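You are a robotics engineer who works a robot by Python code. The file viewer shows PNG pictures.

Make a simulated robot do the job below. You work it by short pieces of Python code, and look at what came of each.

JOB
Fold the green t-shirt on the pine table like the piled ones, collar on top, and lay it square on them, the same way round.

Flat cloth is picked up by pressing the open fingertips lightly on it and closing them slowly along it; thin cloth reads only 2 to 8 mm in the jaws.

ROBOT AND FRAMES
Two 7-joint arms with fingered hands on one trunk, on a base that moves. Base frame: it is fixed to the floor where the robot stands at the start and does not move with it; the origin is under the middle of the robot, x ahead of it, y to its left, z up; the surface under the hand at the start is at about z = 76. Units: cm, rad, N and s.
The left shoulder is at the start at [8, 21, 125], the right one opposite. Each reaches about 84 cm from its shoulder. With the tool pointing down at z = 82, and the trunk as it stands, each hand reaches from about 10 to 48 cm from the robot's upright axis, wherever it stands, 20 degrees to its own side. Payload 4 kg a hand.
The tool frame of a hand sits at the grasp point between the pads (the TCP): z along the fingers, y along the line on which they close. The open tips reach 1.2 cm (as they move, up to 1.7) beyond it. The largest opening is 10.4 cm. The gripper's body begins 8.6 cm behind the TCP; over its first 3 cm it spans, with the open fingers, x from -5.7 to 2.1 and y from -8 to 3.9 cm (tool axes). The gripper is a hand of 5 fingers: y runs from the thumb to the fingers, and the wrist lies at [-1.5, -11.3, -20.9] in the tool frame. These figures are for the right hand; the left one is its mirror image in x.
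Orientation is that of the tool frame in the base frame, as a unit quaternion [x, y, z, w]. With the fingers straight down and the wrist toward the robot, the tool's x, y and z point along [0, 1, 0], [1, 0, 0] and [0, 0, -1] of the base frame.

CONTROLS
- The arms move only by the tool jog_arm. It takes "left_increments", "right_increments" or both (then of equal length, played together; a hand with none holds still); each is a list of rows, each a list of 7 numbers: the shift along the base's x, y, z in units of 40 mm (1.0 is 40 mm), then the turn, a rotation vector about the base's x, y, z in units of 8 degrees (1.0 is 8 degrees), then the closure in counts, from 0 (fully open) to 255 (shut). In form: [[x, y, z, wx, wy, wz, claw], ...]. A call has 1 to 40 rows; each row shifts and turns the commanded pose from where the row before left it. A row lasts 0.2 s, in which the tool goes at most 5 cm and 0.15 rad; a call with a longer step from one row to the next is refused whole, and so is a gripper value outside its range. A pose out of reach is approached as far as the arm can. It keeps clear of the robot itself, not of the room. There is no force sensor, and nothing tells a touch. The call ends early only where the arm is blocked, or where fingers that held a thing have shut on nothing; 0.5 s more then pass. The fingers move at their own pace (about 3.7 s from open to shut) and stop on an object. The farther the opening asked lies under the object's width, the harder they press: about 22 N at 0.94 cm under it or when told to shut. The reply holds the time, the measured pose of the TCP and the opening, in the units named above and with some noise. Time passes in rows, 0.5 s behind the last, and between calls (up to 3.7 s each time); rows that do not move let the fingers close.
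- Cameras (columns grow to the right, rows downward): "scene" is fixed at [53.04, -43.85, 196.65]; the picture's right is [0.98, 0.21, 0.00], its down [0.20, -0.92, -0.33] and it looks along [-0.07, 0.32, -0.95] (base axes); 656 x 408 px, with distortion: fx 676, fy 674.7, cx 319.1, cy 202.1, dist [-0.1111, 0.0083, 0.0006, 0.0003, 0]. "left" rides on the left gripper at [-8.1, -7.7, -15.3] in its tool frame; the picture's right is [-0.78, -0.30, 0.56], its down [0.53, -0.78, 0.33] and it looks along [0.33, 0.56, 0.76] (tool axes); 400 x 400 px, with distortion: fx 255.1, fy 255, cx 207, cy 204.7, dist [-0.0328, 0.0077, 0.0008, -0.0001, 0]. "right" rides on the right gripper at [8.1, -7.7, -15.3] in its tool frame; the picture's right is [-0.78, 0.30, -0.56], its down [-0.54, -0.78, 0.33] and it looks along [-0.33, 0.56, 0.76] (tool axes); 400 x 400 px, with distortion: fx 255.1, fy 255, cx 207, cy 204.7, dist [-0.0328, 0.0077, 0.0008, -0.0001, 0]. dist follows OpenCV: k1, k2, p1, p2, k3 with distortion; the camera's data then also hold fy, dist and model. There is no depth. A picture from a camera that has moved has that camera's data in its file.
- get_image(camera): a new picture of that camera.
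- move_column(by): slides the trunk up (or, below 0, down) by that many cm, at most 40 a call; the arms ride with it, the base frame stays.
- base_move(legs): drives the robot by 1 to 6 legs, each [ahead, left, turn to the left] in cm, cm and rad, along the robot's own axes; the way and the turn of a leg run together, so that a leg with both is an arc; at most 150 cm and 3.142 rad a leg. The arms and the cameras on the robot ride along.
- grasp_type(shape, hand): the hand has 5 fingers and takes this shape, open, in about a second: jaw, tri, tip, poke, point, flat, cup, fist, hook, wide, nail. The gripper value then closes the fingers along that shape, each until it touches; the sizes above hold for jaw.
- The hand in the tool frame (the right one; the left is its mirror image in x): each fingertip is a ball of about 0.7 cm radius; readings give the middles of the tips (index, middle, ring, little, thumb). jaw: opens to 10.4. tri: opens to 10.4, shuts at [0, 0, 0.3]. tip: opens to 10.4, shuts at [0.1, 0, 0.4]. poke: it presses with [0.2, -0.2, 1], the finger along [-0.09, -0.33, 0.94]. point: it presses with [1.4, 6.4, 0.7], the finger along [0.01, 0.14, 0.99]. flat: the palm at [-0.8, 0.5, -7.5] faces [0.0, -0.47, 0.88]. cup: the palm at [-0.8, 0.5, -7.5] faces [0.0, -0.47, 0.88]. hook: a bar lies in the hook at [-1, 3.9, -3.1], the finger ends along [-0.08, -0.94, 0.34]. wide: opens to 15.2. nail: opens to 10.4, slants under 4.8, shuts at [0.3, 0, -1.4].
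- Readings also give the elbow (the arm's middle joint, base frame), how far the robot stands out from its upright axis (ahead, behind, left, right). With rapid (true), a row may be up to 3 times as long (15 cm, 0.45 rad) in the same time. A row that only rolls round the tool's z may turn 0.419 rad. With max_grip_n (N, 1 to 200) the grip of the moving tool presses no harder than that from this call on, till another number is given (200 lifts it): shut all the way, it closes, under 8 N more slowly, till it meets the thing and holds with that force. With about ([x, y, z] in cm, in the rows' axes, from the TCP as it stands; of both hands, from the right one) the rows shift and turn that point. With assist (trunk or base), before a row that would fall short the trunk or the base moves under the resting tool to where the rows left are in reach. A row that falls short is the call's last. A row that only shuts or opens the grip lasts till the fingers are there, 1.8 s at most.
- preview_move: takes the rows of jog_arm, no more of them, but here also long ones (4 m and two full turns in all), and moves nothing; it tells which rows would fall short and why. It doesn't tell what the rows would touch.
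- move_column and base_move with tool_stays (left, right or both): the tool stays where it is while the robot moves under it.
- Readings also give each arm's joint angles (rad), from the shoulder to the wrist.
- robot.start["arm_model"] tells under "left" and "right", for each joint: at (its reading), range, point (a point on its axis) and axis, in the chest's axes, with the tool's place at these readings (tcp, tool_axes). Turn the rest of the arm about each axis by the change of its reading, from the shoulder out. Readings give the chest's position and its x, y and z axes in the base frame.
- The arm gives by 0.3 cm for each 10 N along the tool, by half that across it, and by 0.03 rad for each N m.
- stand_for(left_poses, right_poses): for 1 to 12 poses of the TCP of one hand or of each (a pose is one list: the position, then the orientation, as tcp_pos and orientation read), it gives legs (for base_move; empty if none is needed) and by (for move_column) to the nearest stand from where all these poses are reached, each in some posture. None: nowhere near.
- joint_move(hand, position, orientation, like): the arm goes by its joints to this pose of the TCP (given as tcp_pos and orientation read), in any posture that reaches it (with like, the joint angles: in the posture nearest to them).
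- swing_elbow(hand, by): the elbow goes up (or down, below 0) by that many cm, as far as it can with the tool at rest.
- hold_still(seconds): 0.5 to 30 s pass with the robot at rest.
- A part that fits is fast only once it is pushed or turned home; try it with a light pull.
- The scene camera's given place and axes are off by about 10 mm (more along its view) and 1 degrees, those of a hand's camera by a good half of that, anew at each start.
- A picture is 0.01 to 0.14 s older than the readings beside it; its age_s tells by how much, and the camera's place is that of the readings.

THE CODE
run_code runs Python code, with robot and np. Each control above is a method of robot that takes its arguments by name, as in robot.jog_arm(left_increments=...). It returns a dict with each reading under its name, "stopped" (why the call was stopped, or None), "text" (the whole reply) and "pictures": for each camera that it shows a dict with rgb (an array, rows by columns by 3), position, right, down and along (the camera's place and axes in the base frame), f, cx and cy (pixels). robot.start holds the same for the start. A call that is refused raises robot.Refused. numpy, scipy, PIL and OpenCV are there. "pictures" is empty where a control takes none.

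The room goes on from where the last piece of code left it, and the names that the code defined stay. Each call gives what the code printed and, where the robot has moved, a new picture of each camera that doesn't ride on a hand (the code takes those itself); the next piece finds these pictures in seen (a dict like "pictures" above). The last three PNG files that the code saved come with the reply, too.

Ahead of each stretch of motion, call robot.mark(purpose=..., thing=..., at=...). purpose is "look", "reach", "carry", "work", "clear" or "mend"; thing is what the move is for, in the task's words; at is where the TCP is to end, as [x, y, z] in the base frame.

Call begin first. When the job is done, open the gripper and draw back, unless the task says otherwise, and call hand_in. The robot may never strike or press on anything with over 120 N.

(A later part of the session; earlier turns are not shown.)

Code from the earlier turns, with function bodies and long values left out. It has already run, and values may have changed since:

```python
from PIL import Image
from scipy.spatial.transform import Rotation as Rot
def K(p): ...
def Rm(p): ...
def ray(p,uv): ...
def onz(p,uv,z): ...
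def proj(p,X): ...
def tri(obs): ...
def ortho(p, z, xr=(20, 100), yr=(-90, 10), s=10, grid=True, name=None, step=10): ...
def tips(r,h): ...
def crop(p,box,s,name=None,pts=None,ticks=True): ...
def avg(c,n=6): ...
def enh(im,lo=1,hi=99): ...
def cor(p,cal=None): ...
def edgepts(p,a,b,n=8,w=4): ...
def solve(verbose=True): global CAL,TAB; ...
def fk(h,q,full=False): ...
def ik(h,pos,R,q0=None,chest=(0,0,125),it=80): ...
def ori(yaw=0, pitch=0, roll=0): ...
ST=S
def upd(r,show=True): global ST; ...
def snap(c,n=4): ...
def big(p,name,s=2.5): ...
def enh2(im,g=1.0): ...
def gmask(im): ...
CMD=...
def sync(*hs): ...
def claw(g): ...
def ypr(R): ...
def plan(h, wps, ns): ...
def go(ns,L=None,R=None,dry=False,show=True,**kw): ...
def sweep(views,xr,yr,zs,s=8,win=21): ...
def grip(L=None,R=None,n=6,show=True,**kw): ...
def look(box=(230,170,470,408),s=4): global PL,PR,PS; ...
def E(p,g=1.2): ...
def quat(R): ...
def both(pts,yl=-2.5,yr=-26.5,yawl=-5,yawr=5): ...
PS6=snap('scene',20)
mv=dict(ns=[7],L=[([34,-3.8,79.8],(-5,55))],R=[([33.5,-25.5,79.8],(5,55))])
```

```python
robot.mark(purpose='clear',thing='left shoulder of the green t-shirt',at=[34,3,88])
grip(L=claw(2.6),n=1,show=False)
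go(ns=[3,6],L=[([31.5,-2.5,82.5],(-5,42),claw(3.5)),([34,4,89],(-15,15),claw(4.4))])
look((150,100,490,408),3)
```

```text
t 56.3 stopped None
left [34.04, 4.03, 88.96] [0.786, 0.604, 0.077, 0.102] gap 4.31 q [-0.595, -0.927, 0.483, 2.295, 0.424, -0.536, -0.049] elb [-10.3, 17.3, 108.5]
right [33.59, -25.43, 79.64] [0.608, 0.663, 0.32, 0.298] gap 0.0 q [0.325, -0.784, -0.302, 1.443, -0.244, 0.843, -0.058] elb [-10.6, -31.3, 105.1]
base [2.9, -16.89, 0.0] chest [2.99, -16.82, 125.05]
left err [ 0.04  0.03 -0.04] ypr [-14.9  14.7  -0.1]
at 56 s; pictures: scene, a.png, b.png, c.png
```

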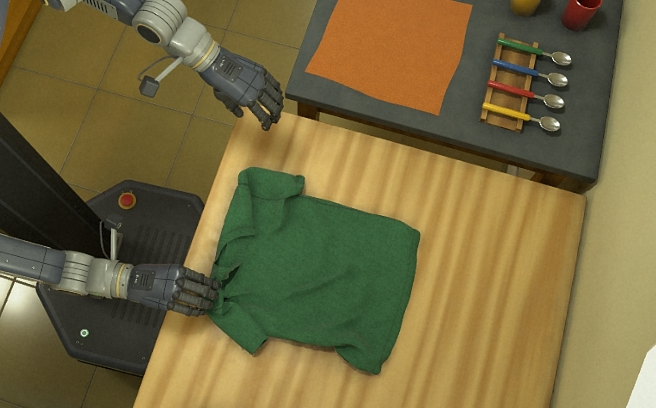

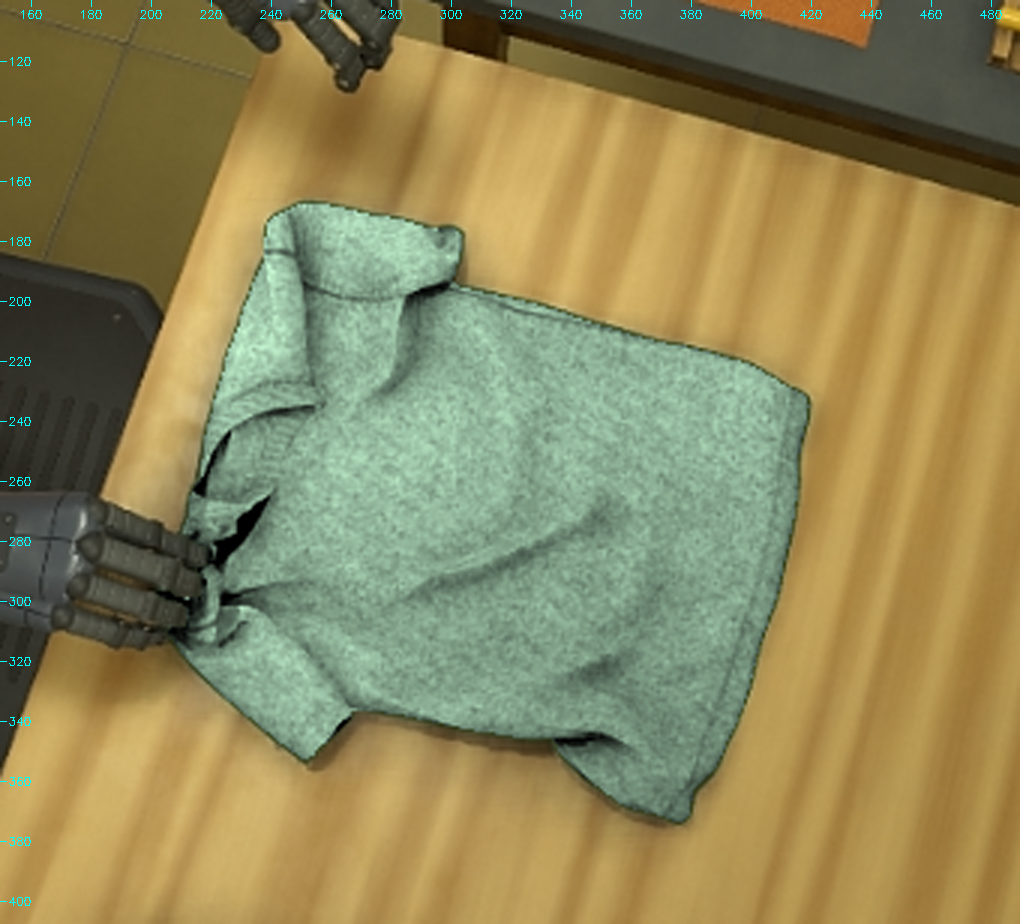

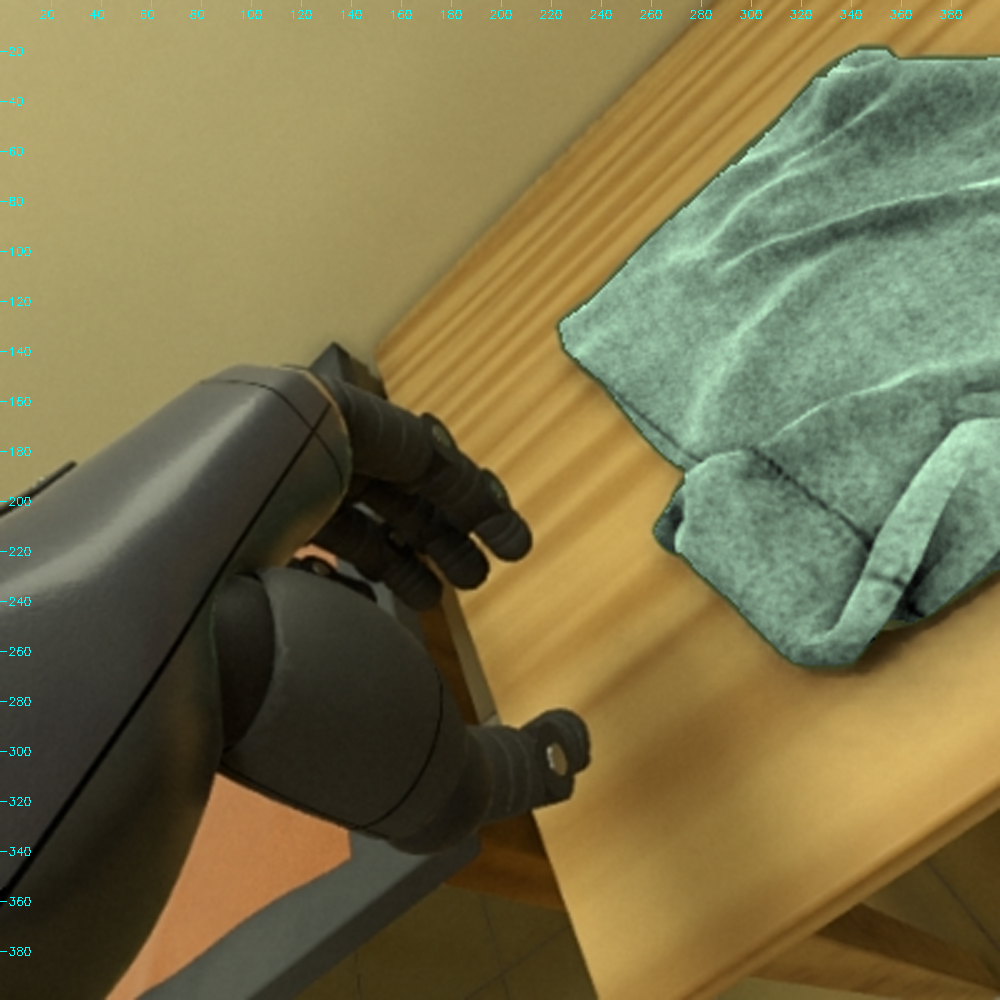

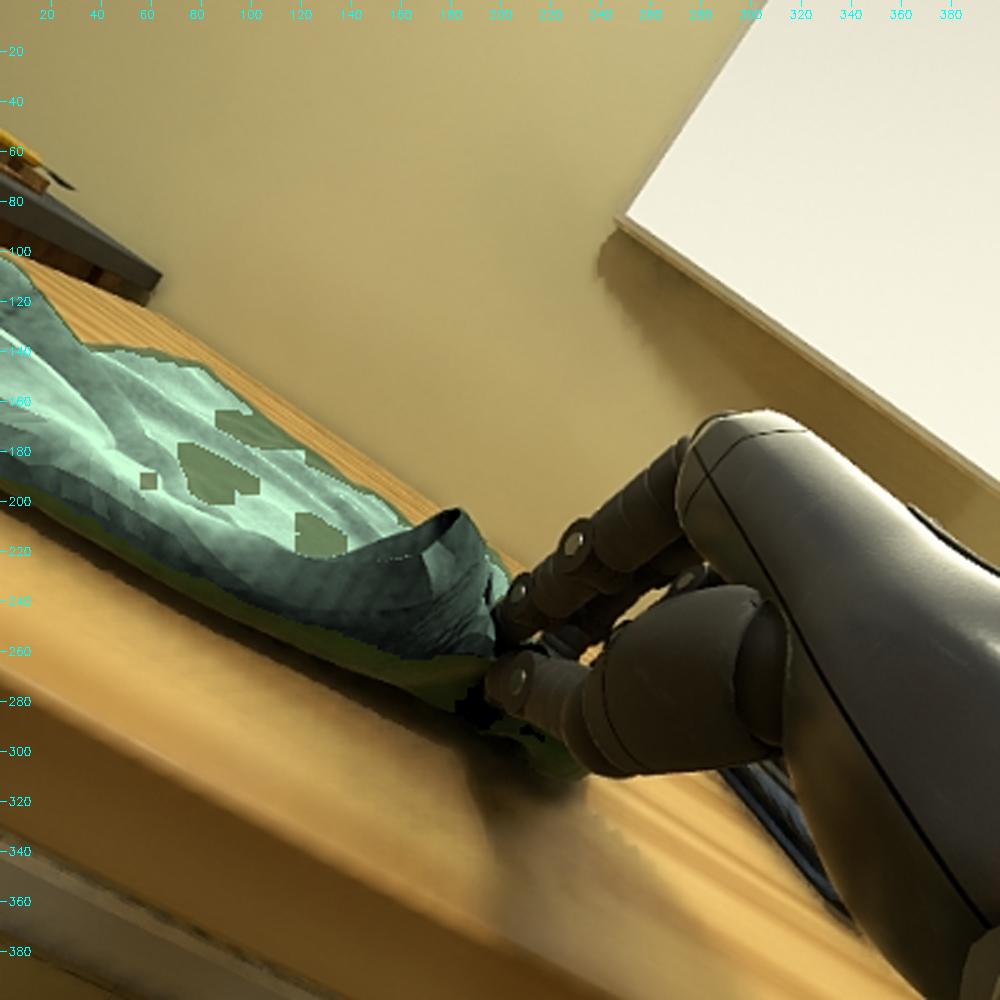

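```python
PS7,PL7,PR7=snap('scene',24),snap('left',16),snap('right',12)
xr,yr=(30,48),(-16,2)
Z,Q=sweep([cor(p) for p in [PS7,PL7]],xr,yr,np.arange(75.5,83,.2),s=10,win=24)
np.set_printoptions(linewidth=200,precision=1)
ys=np.arange(0,-15,-1.)
print('y   ',ys)
for x in np.arange(46,31,-1.): print(x,np.array([Z[int((xr[1]-x)*10),int((yr[1]-y)*10)] if Q[int((xr[1]-x)*10),int((yr[1]-y)*10)]>.3 else np.nan for y in ys]))
np.set_printoptions(precision=2)
a=ortho(E(cor(PS7)),78,(28,48),(-28,2),36,step=2);b=ortho(E(cor(PL7)),78,(28,48),(-28,2),36,step=2)
Image.fromarray(np.vstack([a,b])).save('a.png')
crop(E(PL7),(250,130,400,280),6,'b.png')
```

```text
y    [  0.  -1.  -2.  -3.  -4.  -5.  -6.  -7.  -8.  -9. -10. -11. -12. -13. -14.]
46.0 [77.5 77.5 77.5  nan  nan  nan  nan  nan  nan  nan 76.3 76.3 76.3 76.3 76.3]
45.0 [81.7 77.5 77.5 77.7  nan  nan 81.5  nan 81.1  nan  nan  nan  nan 76.3 76.3]
44.0 [81.7 77.5 77.5 82.9 78.7 78.7 78.9  nan  nan  nan  nan 82.3 82.3  nan 76.3]
43.0 [81.9 81.9 82.9 82.9 82.9 78.9 78.9 78.9  nan  nan  nan 77.3 82.3  nan 79.3]
42.0 [76.3 76.3 82.9 82.9 79.1 79.1  nan 78.9  nan  nan  nan 77.3 77.3  nan 79.3]
41.0 [76.5 76.7 76.7 82.9 76.5 78.9  nan  nan  nan  nan  nan  nan  nan  nan 79.3]
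40.0 [76.3 76.7 76.9 77.3 76.5  nan 76.9 76.9 76.9 76.7  nan  nan  nan  nan  nan]
39.0 [76.3 76.7 76.7  nan  nan 76.7 76.7 76.7 76.7  nan  nan 80.1  nan  nan  nan]
38.0 [76.5 76.7 76.7  nan  nan 76.5 76.5  nan  nan  nan 77.9 77.7  nan  nan  nan]
37.0 [76.7 76.7  nan 77.3 77.3  nan  nan 78.3 78.1 78.1 77.9 77.7 81.3  nan  nan]
36.0 [76.7 76.7  nan  nan 78.7 78.5 78.3 78.3 78.3 78.1 77.9 77.9 81.3  nan  nan]
35.0 [76.7 76.7  nan 78.5 78.5 78.5 78.5 78.5  nan  nan  nan  nan  nan  nan  nan]
34.0 [76.7 76.7  nan  nan 78.5 78.5 78.7 79.3 82.9  nan  nan  nan  nan  nan  nan]
33.0 [76.7 76.9 77.1 77.3  nan 76.5 82.3 79.1 82.9  nan  nan  nan  nan  nan  nan]
32.0 [76.3 76.9 77.1 77.3 76.9 76.5 76.5 82.7  nan  nan  nan  nan  nan  nan  nan]
at 56 s; pictures: a.png, b.png
```

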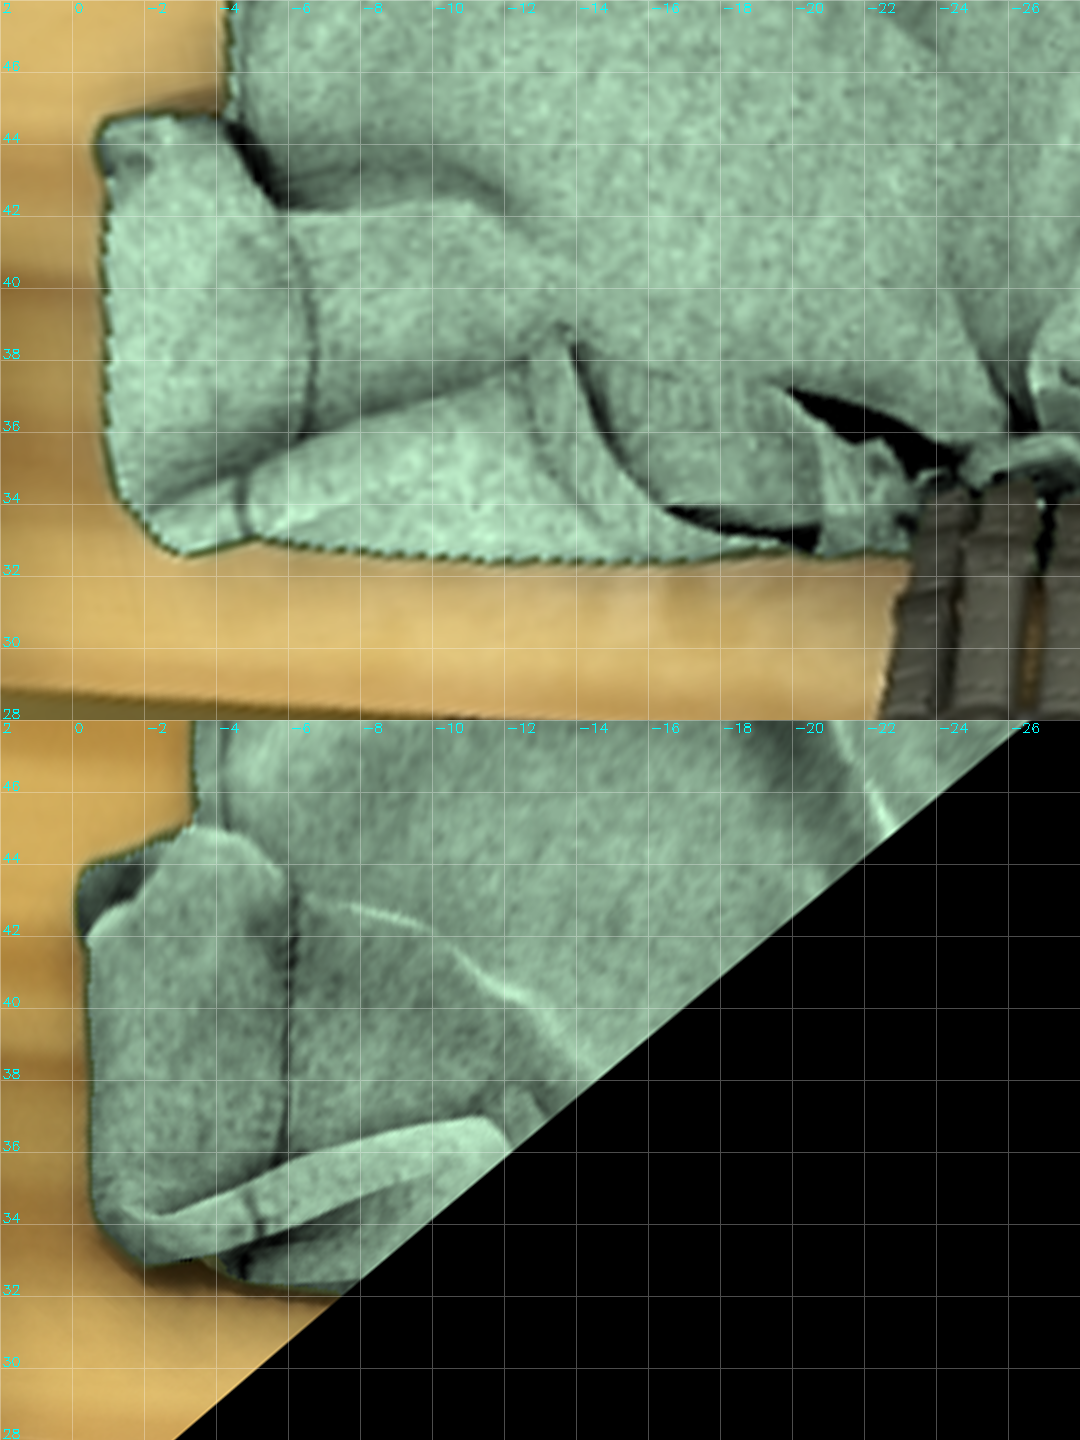

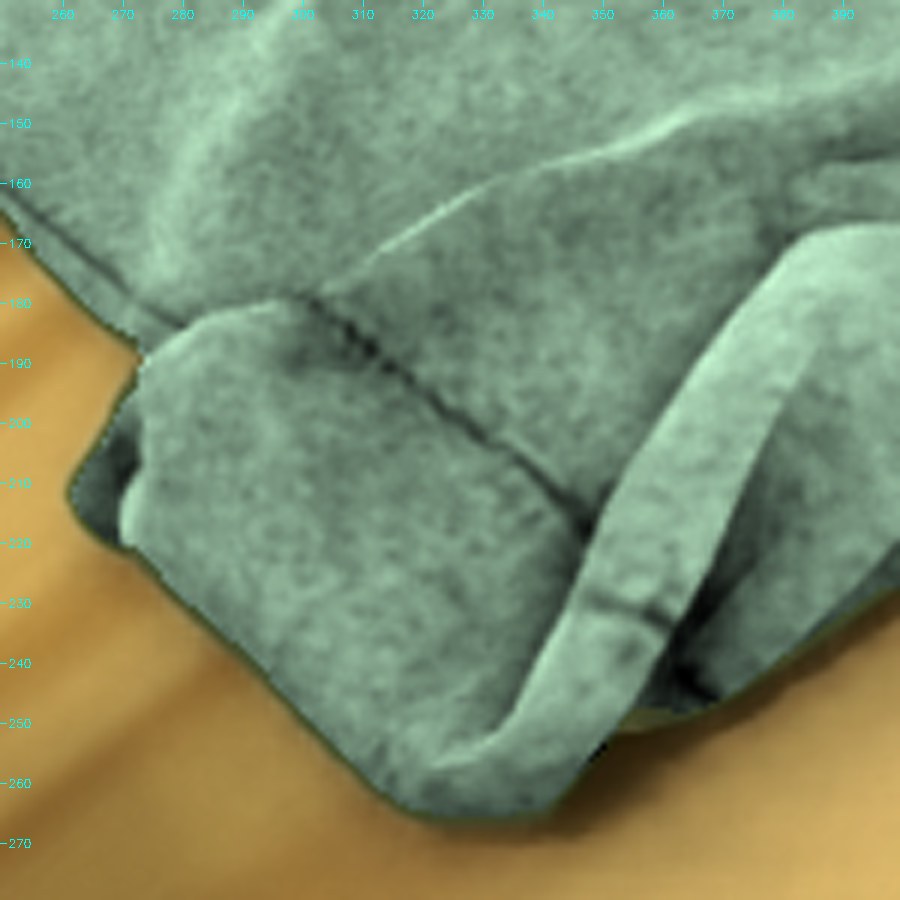

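```python
mv=dict(ns=[7,3],L=[([36.5,-8.4,82.5],(10,0),claw(3.4)),([36.5,-9,78.1],(10,0))])
r=go(**mv,dry=True)
if 'every row' in r['text']:
    robot.mark(purpose='reach',thing='left shoulder seam of the green t-shirt',at=[36.5,-9,78.1])
    go(**mv)
    p=snap('left');a=crop(E(p),(100,120,400,400),3)
    grip(L=255,n=1)
    p=snap('left');b=crop(E(p),(100,120,400,400),3);Image.fromarray(np.hstack([a,b])).save('a.png');print(ST['left_fingertips'])
    crop(E(snap('right')),(0,60,260,320),3,'b.png')
```

```text
left rows 10 max step 2.66 cm 5.85 deg
every row is in reach
left fingertips at the last pose, as now bent (base frame): [[39.5, -9.1, 77.7], [39.2, -7.4, 77.7], [39.0, -5.8, 78.0], [38.8, -4.2, 79.3], [33.6, -9.5, 77.8]]
t 58.8 stopped None
left [36.57, -8.99, 78.09] [0.641, 0.767, 0.001, -0.001] gap 3.45 q [-0.077, -0.34, -0.501, 1.861, -0.634, -1.1, 0.848] elb [-0.6, 5.9, 97.4]
right [33.6, -25.48, 79.63] [0.608, 0.662, 0.321, 0.298] gap 0.0 q [0.325, -0.784, -0.302, 1.443, -0.244, 0.843, -0.058] elb [-10.6, -31.3, 105.1]
base [2.9, -16.89, 0.0] chest [3.0, -16.9, 125.05]
left err [ 0.07  0.01 -0.01] ypr [10.2  0.   0.2]
t 61.1 stopped None
left [36.59, -8.99, 78.09] [0.642, 0.767, 0.002, -0.001] gap 0.0 q [-0.077, -0.34, -0.501, 1.861, -0.632, -1.098, 0.848] elb [-0.6, 5.9, 97.4]
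right [33.6, -25.48, 79.63] [0.608, 0.662, 0.321, 0.298] gap 0.0 q [0.325, -0.784, -0.302, 1.443, -0.244, 0.843, -0.058] elb [-10.6, -31.3, 105.1]
base [2.9, -16.89, 0.0] chest [3.0, -16.91, 125.05]
[[-0.57, 0.41, 0.43], [1.35, 0.03, 0.49], [2.85, 0.06, 0.08], [4.33, 0.19, -1.18], [0.02, -0.4, 0.38]]
at 62 s; pictures: scene, a.png, b.png
```

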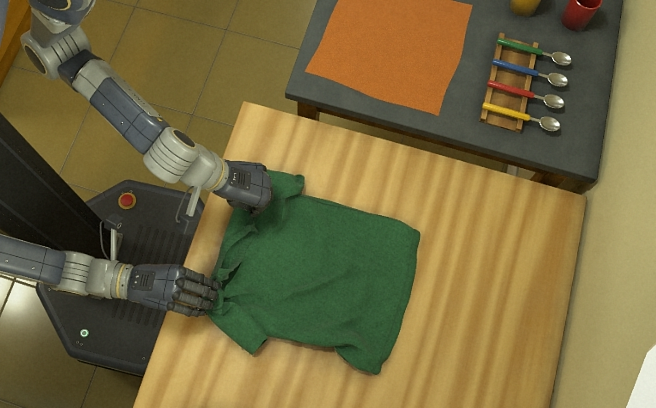

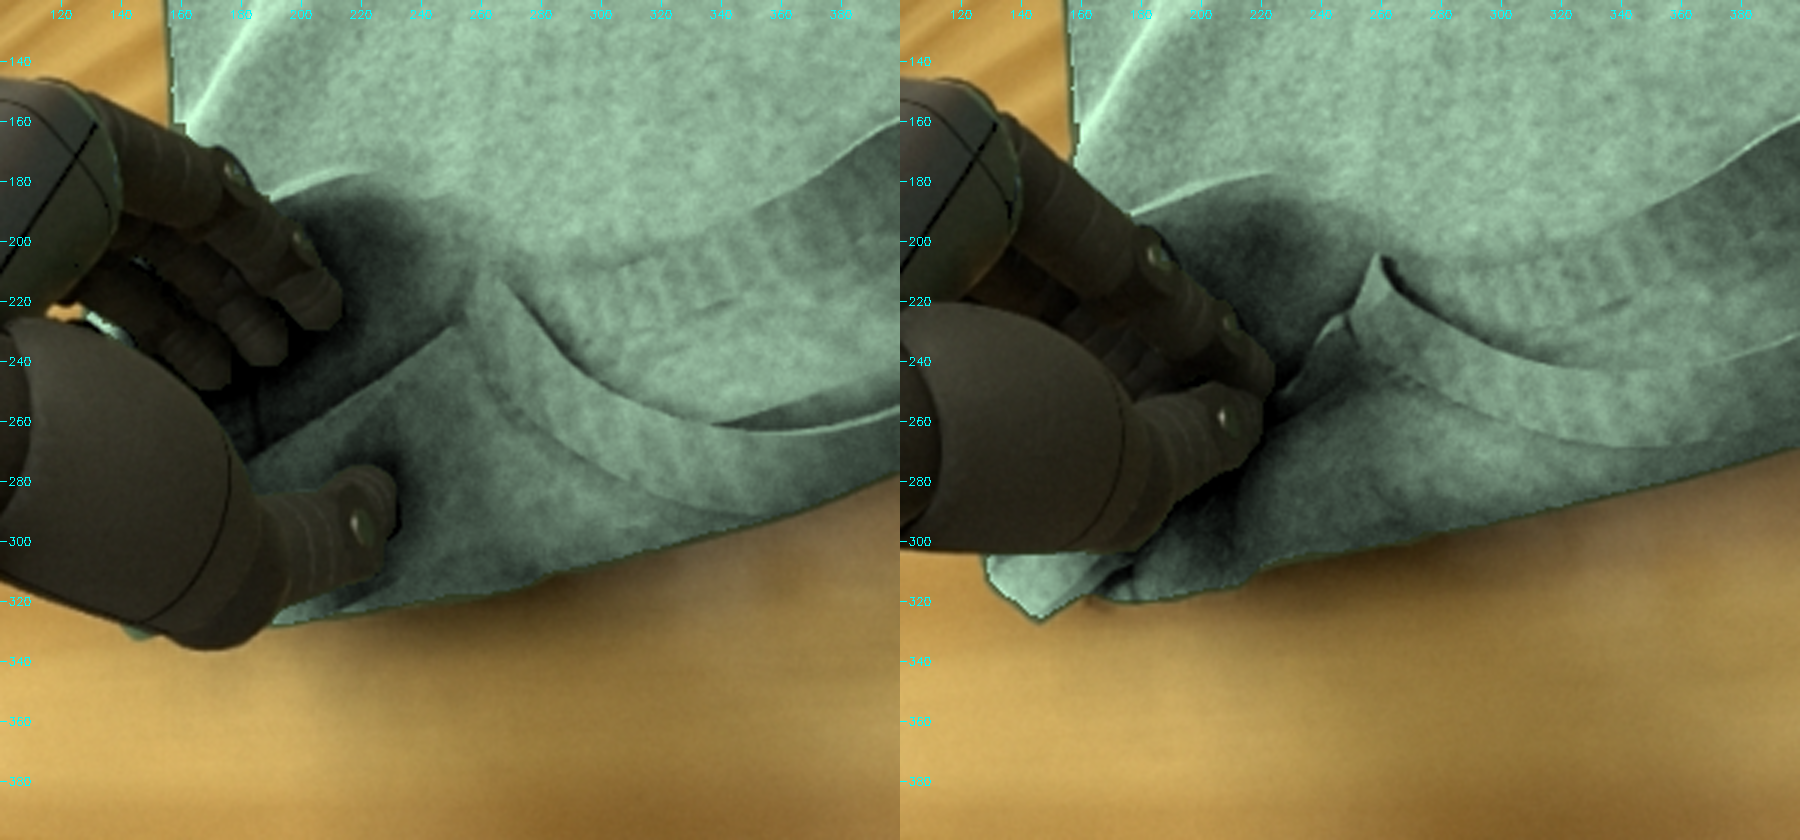

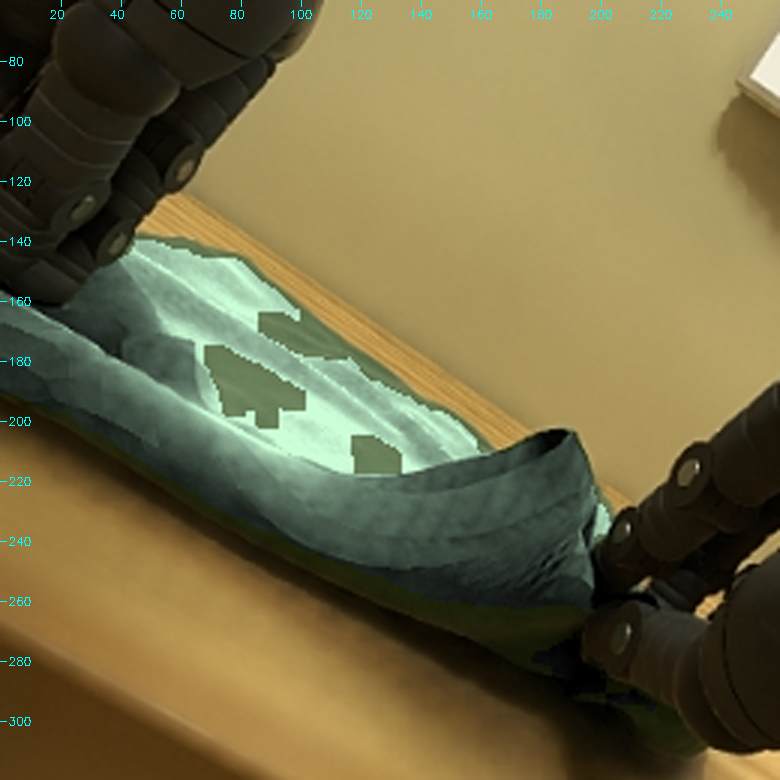

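```python
robot.mark(purpose='work',thing='green t-shirt: turn the shoulder strip back',at=[35.7,-9,80.3])
go(ns=[3],L=[([35.7,-9,80.3],(10,0))])
p=snap('left');crop(E(p),(100,120,400,400),3,'a.png');print(ST['left_fingertips'])
crop(E(snap('right')),(0,60,260,320),3,'b.png')
```

```text
t 62.7 stopped None
left [35.77, -9.02, 80.26] [0.642, 0.767, 0.002, -0.001] gap 0.0 q [-0.086, -0.358, -0.52, 1.941, -0.639, -1.162, 0.827] elb [-1.1, 6.1, 97.6]
right [33.6, -25.48, 79.63] [0.608, 0.662, 0.321, 0.298] gap 0.0 q [0.325, -0.784, -0.302, 1.443, -0.244, 0.843, -0.058] elb [-10.6, -31.3, 105.1]
base [2.9, -16.89, 0.0] chest [3.01, -16.9, 125.05]
left err [ 0.07 -0.02 -0.04] ypr [10.1  0.1  0.2]
[[-0.67, 0.16, 0.43], [1.26, -0.05, 0.42], [2.85, 0.06, 0.08], [4.33, 0.19, -1.18], [0.22, 0.38, 0.09]]
at 63 s; pictures: scene, a.png, b.png
```

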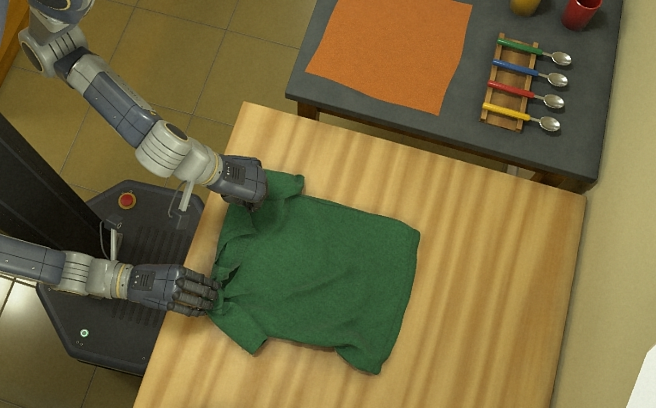

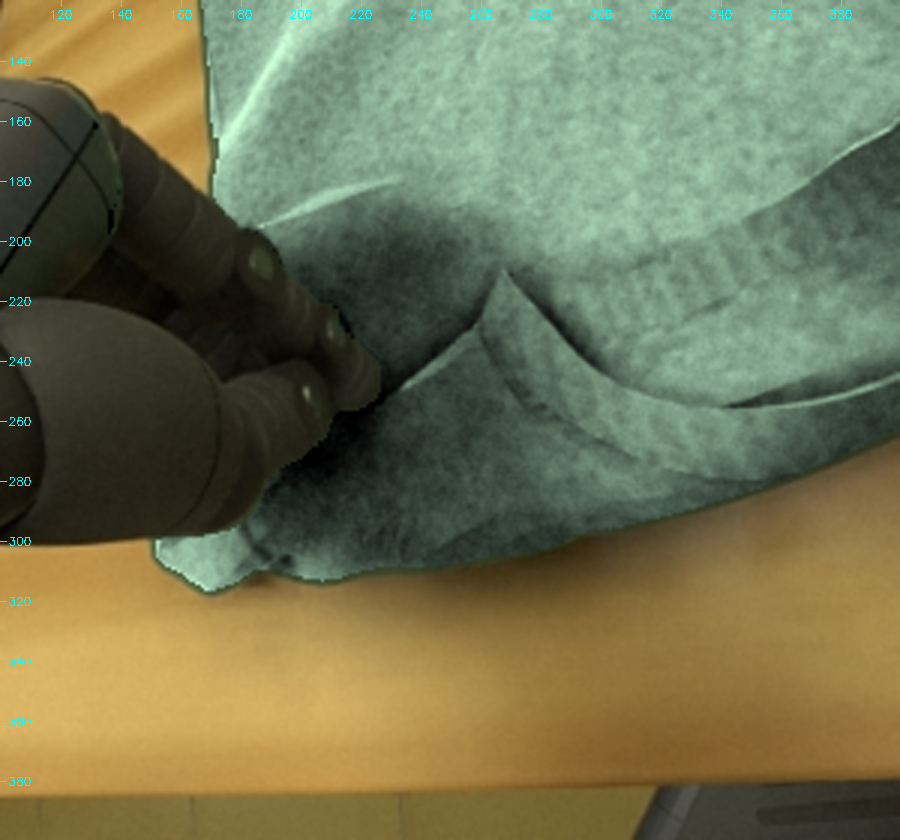

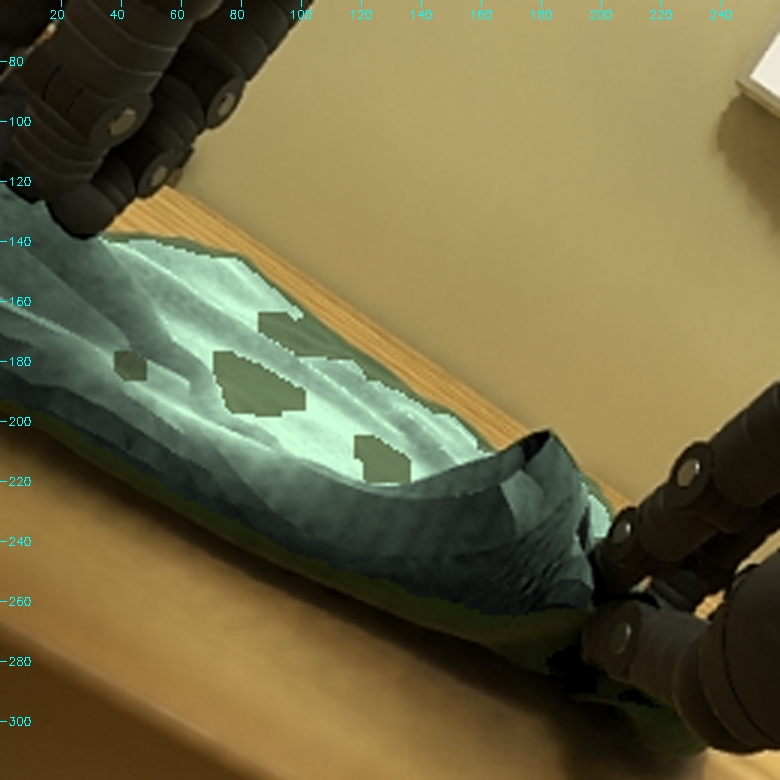

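```python
for z in [77.2,77.8]: print(onz(cor(p),[(233,249),(258,230),(268,210),(210,314),(300,297)],z))
PS=snap('scene',12)
print(tri([(cor(p),(268,210)),(cor(PS),(259,235))]))
crop(E(PS),(200,160,320,300),7,'a.png')
```

```text
[[ 36.52  -9.41  77.2 ]
 [ 37.22 -11.76  77.2 ]
 [ 38.4  -12.93  77.2 ]
 [ 32.42  -6.4   77.2 ]
 [ 32.05 -13.19  77.2 ]]
[[ 36.31  -9.7   77.8 ]
 [ 36.98 -11.96  77.8 ]
 [ 38.12 -13.09  77.8 ]
 [ 32.35  -6.79  77.8 ]
 [ 31.99 -13.34  77.8 ]]
(array([ 38.97, -12.87,  75.93]), [np.float64(0.26898450300111587), np.float64(0.2689845030011008)])
at 63 s; pictures: a.png
```

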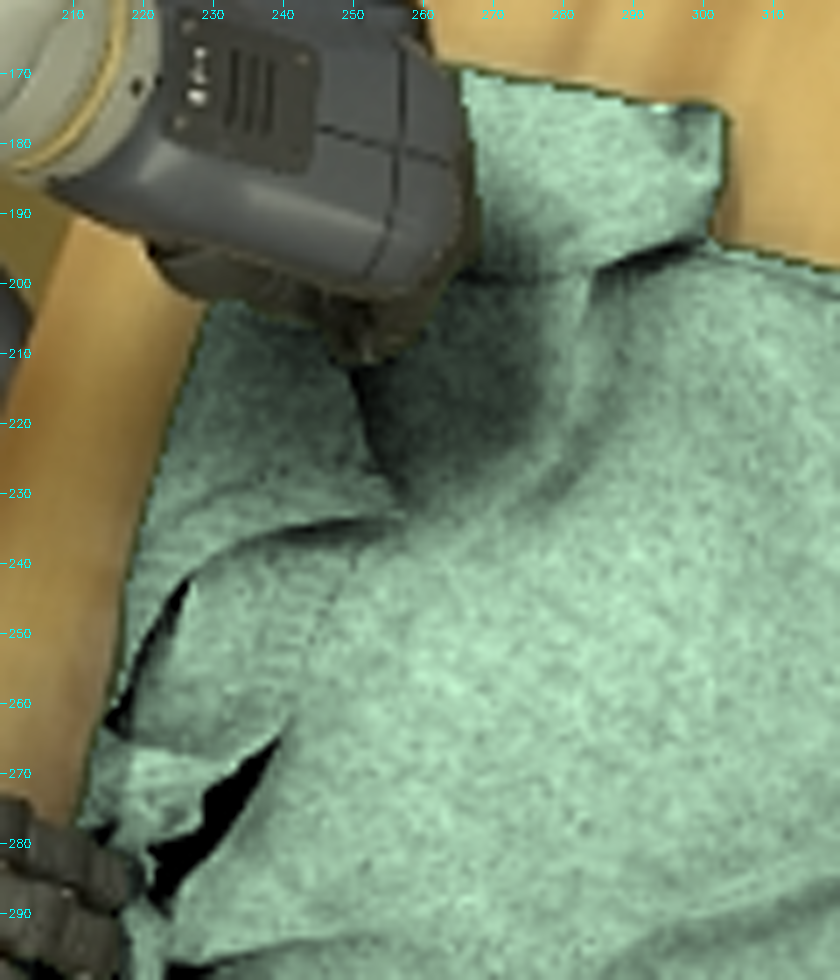

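```python
robot.mark(purpose='mend',thing='green t-shirt: roll the shoulder strip out',at=[33.9,-11.9,77.25])
go(ns=[4,3],L=[([37.8,-11.2,80.3],(8,0),claw(2.0)),([37.9,-11.4,77.25],(8,0))])
p=snap('left');a=crop(E(p),(100,120,400,400),3);print(ST['left_fingertips'])
Image.fromarray(a).save('a.png')
```

```text
t 65.0 stopped None
left [37.99, -11.4, 77.49] [0.656, 0.755, 0.0, 0.001] gap 1.87 q [-0.082, -0.25, -0.559, 1.784, -0.613, -1.119, 0.88] elb [2.0, 5.9, 96.4]
right [33.56, -25.48, 79.63] [0.608, 0.662, 0.321, 0.298] gap 0.0 q [0.325, -0.782, -0.302, 1.443, -0.244, 0.843, -0.058] elb [-10.6, -31.3, 105.1]
base [2.9, -16.89, 0.0] chest [2.94, -16.91, 125.06]
left err [0.09 0.   0.24] ypr [ 8.   0.1 -0.1]
[[-0.55, 1.67, 0.38], [1.08, 1.69, 0.39], [2.82, 1.76, 0.04], [4.33, 1.96, -1.18], [0.13, -1.74, 0.35]]
at 65 s; pictures: scene, a.png
```

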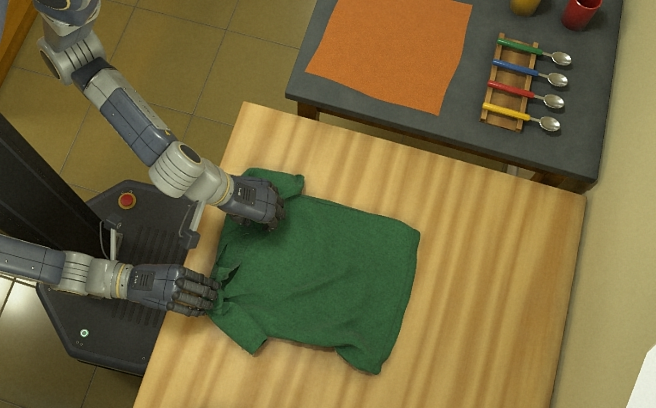

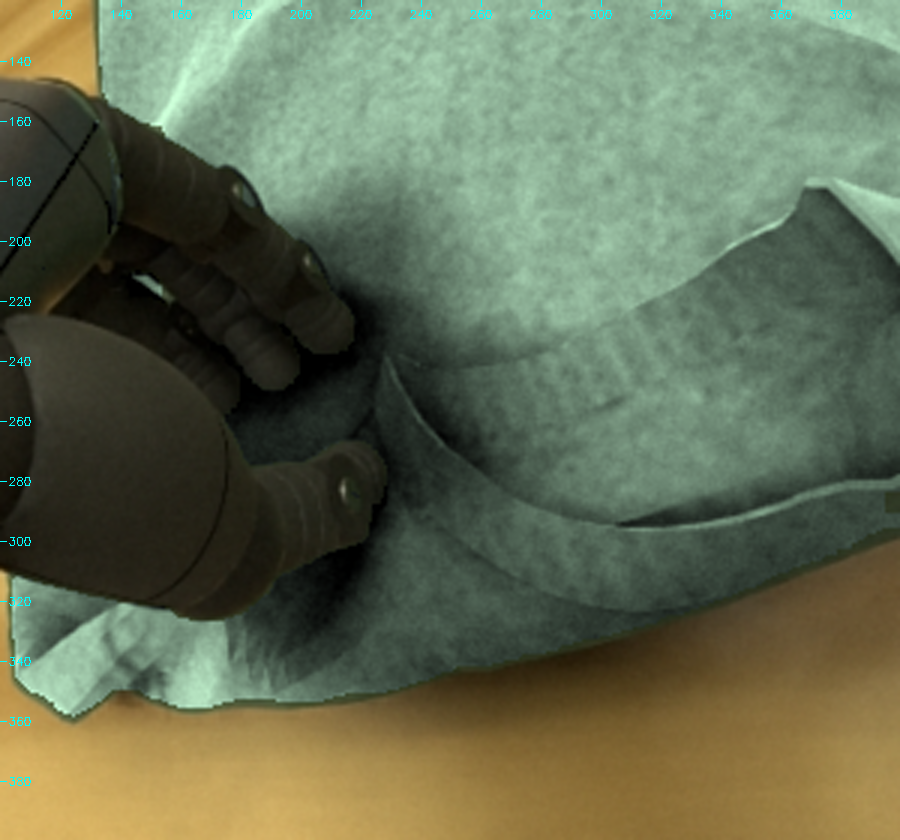

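```python
def rawrows(h,poses,claws):
    c=CMD[h];rows=[];p=c['p'];R=c['R']
    for (pn,Rn),k in zip(poses,claws):
        rows.append([float(v) for v in list((np.array(pn)-p)/4)+list(Rot.from_matrix(Rn@R.T).as_rotvec(degrees=True)/8)]+[int(round(k))]);p=np.array(pn,float);R=Rn
    return rows,dict(p=p,R=R,c=claws[-1])
n=17;gs=np.linspace(2,10.3,n+1)[1:];d=np.array([np.cos(np.radians(8)),np.sin(np.radians(8)),0])
poses=[(np.array([37.9,-11.4,77.05])-d*(g-2)/2,ori(8,-1.5)) for g in gs]
rows,c=rawrows('left',poses,[claw(g) for g in gs])
upd(robot.jog_arm(left_increments=rows));CMD['left']=c
look((150,130,350,380),4);print(ST['left_fingertips'])
```

```text
t 68.8 stopped None
left [33.97, -11.97, 77.32] [0.656, 0.755, -0.005, -0.002] gap 9.68 q [-0.113, -0.358, -0.585, 1.834, -0.695, -1.115, 0.944] elb [-0.9, 6.5, 97.6]
right [33.54, -25.49, 79.65] [0.608, 0.662, 0.321, 0.298] gap 0.0 q [0.325, -0.784, -0.302, 1.443, -0.244, 0.843, -0.058] elb [-10.6, -31.3, 105.1]
base [2.9, -16.89, 0.0] chest [2.91, -16.92, 125.05]
[[-0.67, 5.77, 0.29], [1.1, 6.26, 0.35], [2.85, 5.88, 0.05], [4.28, 5.66, -1.88], [-0.03, -5.92, 0.15]]
at 69 s; pictures: scene, a.png, b.png, c.png
```

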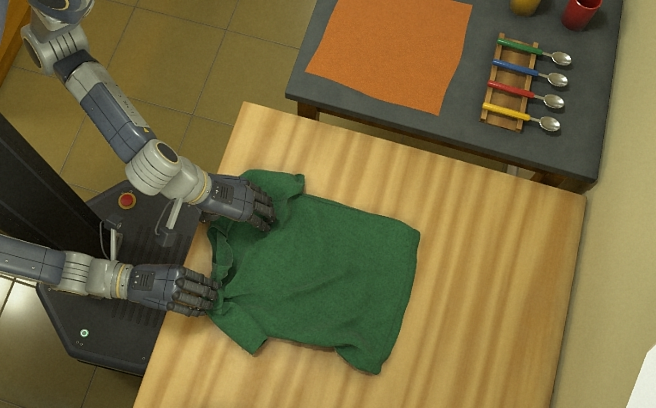

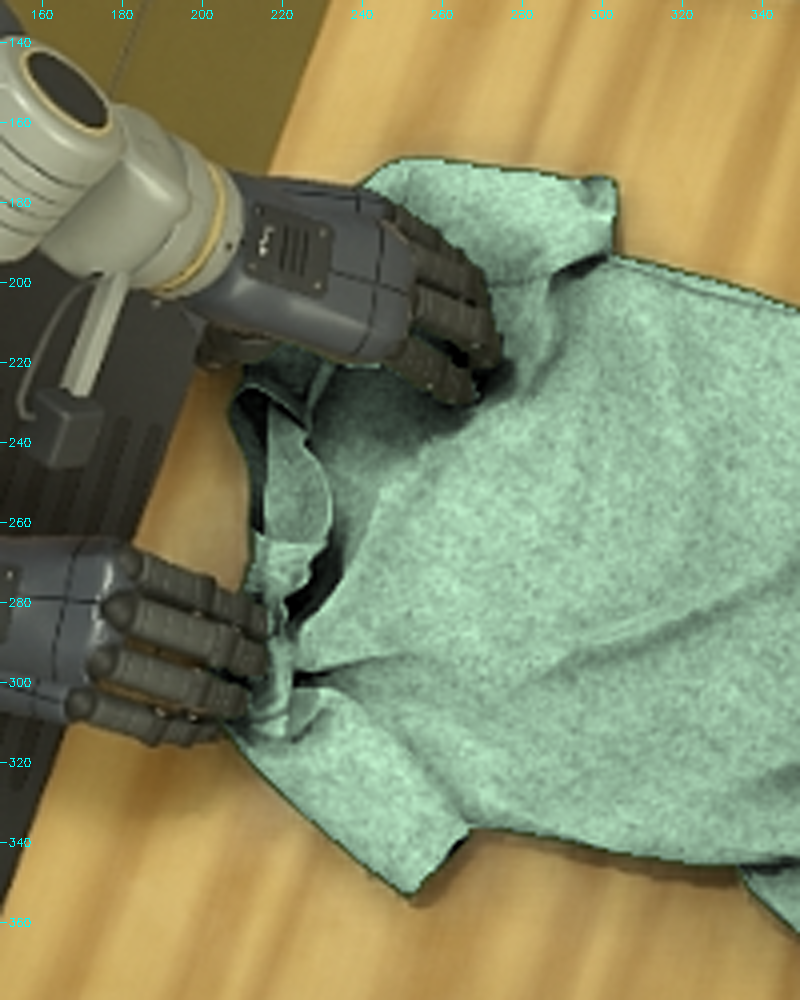

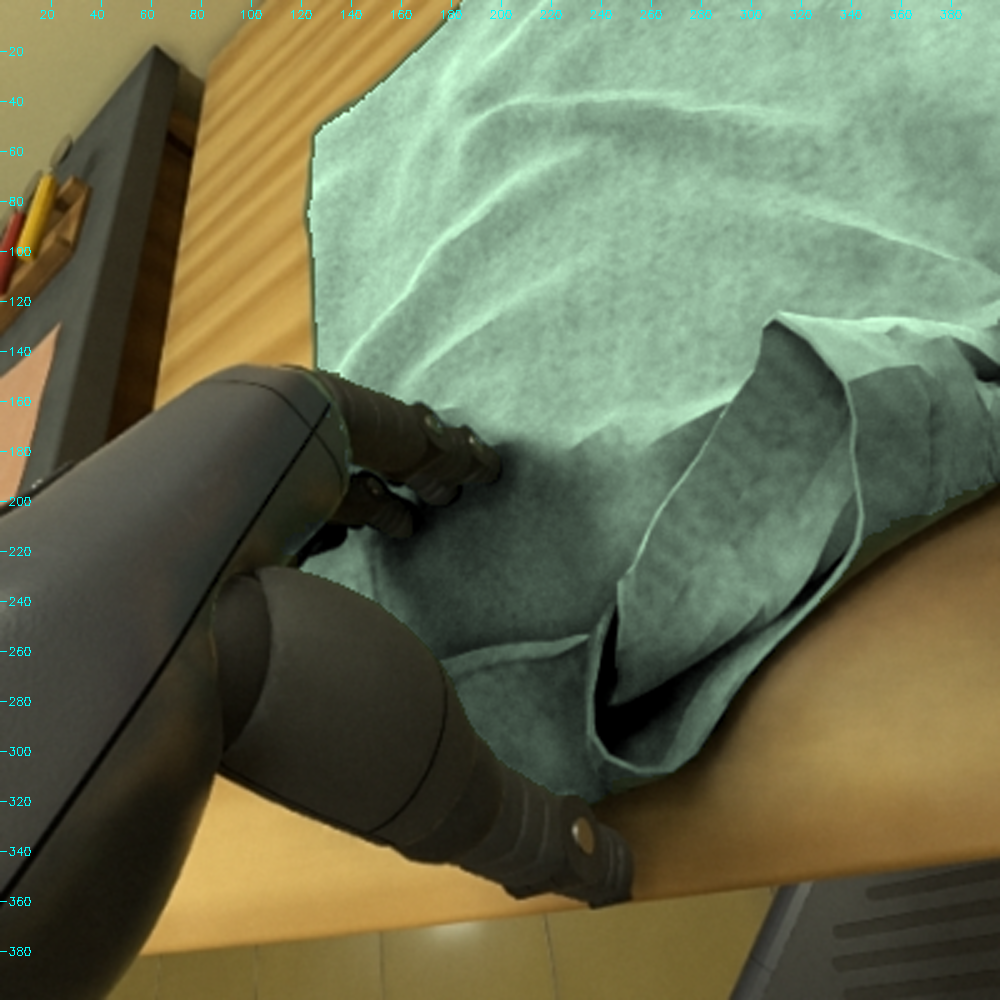

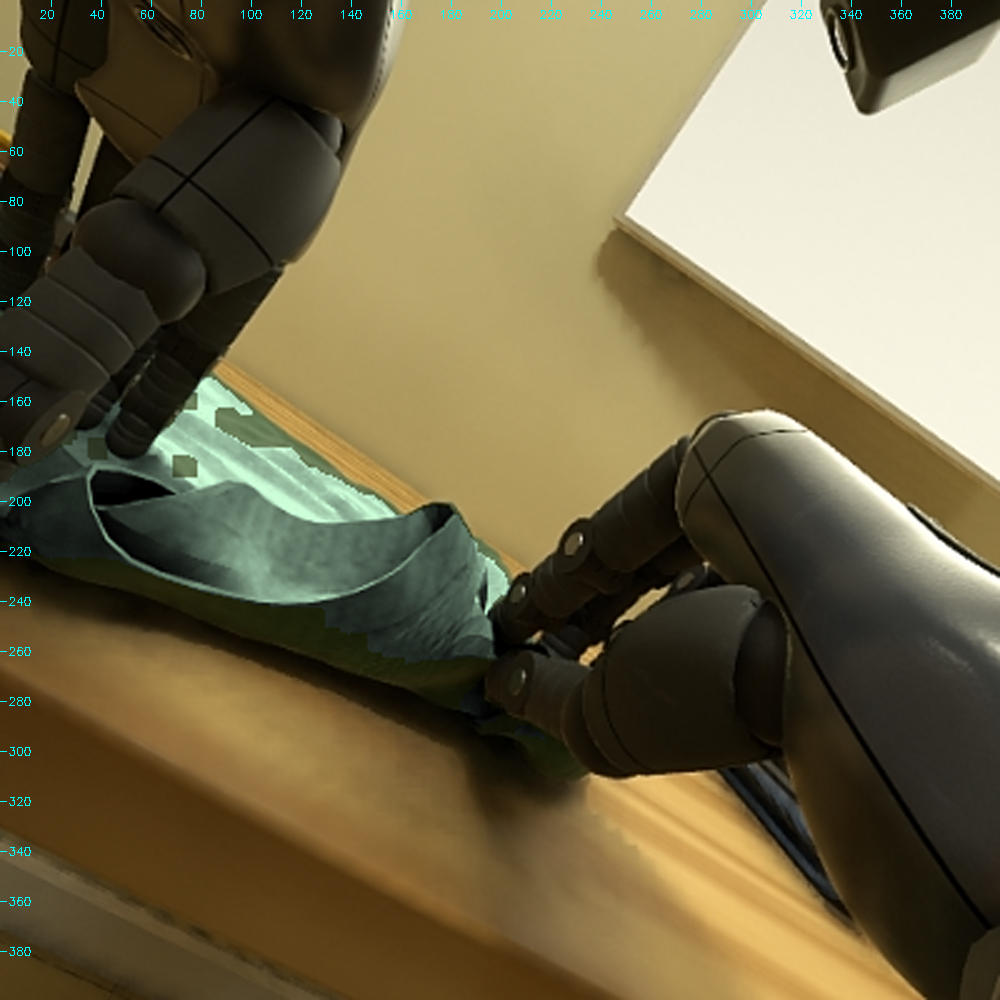

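```python
pl=cor(PL);prr=cor(PR)
print('collar corner L',tri([(pl,(243,244)),(prr,(37,187)),(cor(PS),(225,235))]))
print('collar corner R',tri([(pl,(310,126)),(prr,(176,201))]))
n=15;gs=np.r_[10.3,np.linspace(10.3,3.6,n)[1:]];fx=np.r_[39.7,np.linspace(39.7,26.2,n)[1:]]
zs=np.interp(np.arange(n),[0,8,11,14],[78.0,78.0,77.6,77.6])
poses=[(np.array([f-(g+1.4)/2,-11.9+.8*i/n,z]),ori(8*(1-i/n),0)) for i,(g,f,z) in enumerate(zip(gs,fx,zs))]
rows,c=rawrows('left',poses,[claw(g) for g in gs])
print(robot.preview_move(left_increments=rows)['text'])
print(ik('left',poses[-1][0],poses[-1][1],ST['left_joint angles'],ST['chest position']))
```

```text
collar corner L (array([ 33.23, -14.38,  77.65]), [np.float64(0.38945049312971536), np.float64(0.8900917919833929), np.float64(0.6011782353572084)])
collar corner R (array([ 35.76, -21.03,  81.59]), [np.float64(0.25417946969136734), np.float64(0.2541794696913669)])
every row is in reach
left fingertips at the last pose, as now bent (base frame): [[29.5, -11.6, 77.3], [29.5, -9.9, 77.2], [29.6, -8.2, 77.6], [29.4, -6.7, 79.5], [17.8, -11.2, 77.4]]
(array([-0.24, -0.72, -0.56,  1.96, -0.92, -0.92,  1.02]), np.float64(0.010798368608970137), array([ -9.56,  10.2 , 103.59]))
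at 71 s; pictures: scene
```

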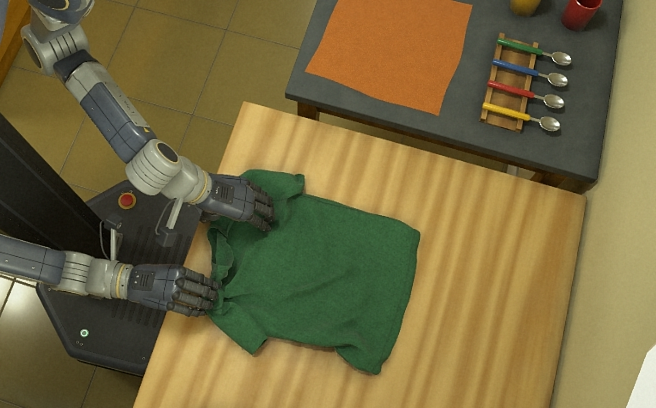

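```python
poses=[(np.array([f-(g+1.4)/2,-12.1,z]),ori(8*(1-i/n),0)) for i,(g,f,z) in enumerate(zip(gs,fx,zs))]
rows,c=rawrows('left',poses,[claw(g) for g in gs])
robot.mark(purpose='mend',thing='green t-shirt: stroke the shoulder strip flat',at=[23.7,-12.1,77.6])
upd(robot.jog_arm(left_increments=rows));CMD['left']=c
look((150,130,350,380),4)
```

```text
t 75.0 stopped None
left [23.76, -12.04, 77.62] [0.702, 0.712, 0.001, 0.003] gap 3.87 q [-0.283, -0.688, -0.581, 1.95, -0.941, -0.979, 1.08] elb [-8.2, 10.8, 102.8]
right [33.56, -25.47, 79.64] [0.608, 0.662, 0.321, 0.298] gap 0.0 q [0.325, -0.785, -0.302, 1.447, -0.244, 0.841, -0.058] elb [-10.6, -31.3, 105.1]
base [2.9, -16.89, 0.0] chest [2.95, -16.89, 124.97]
at 75 s; pictures: scene, a.png, b.png, c.png
```

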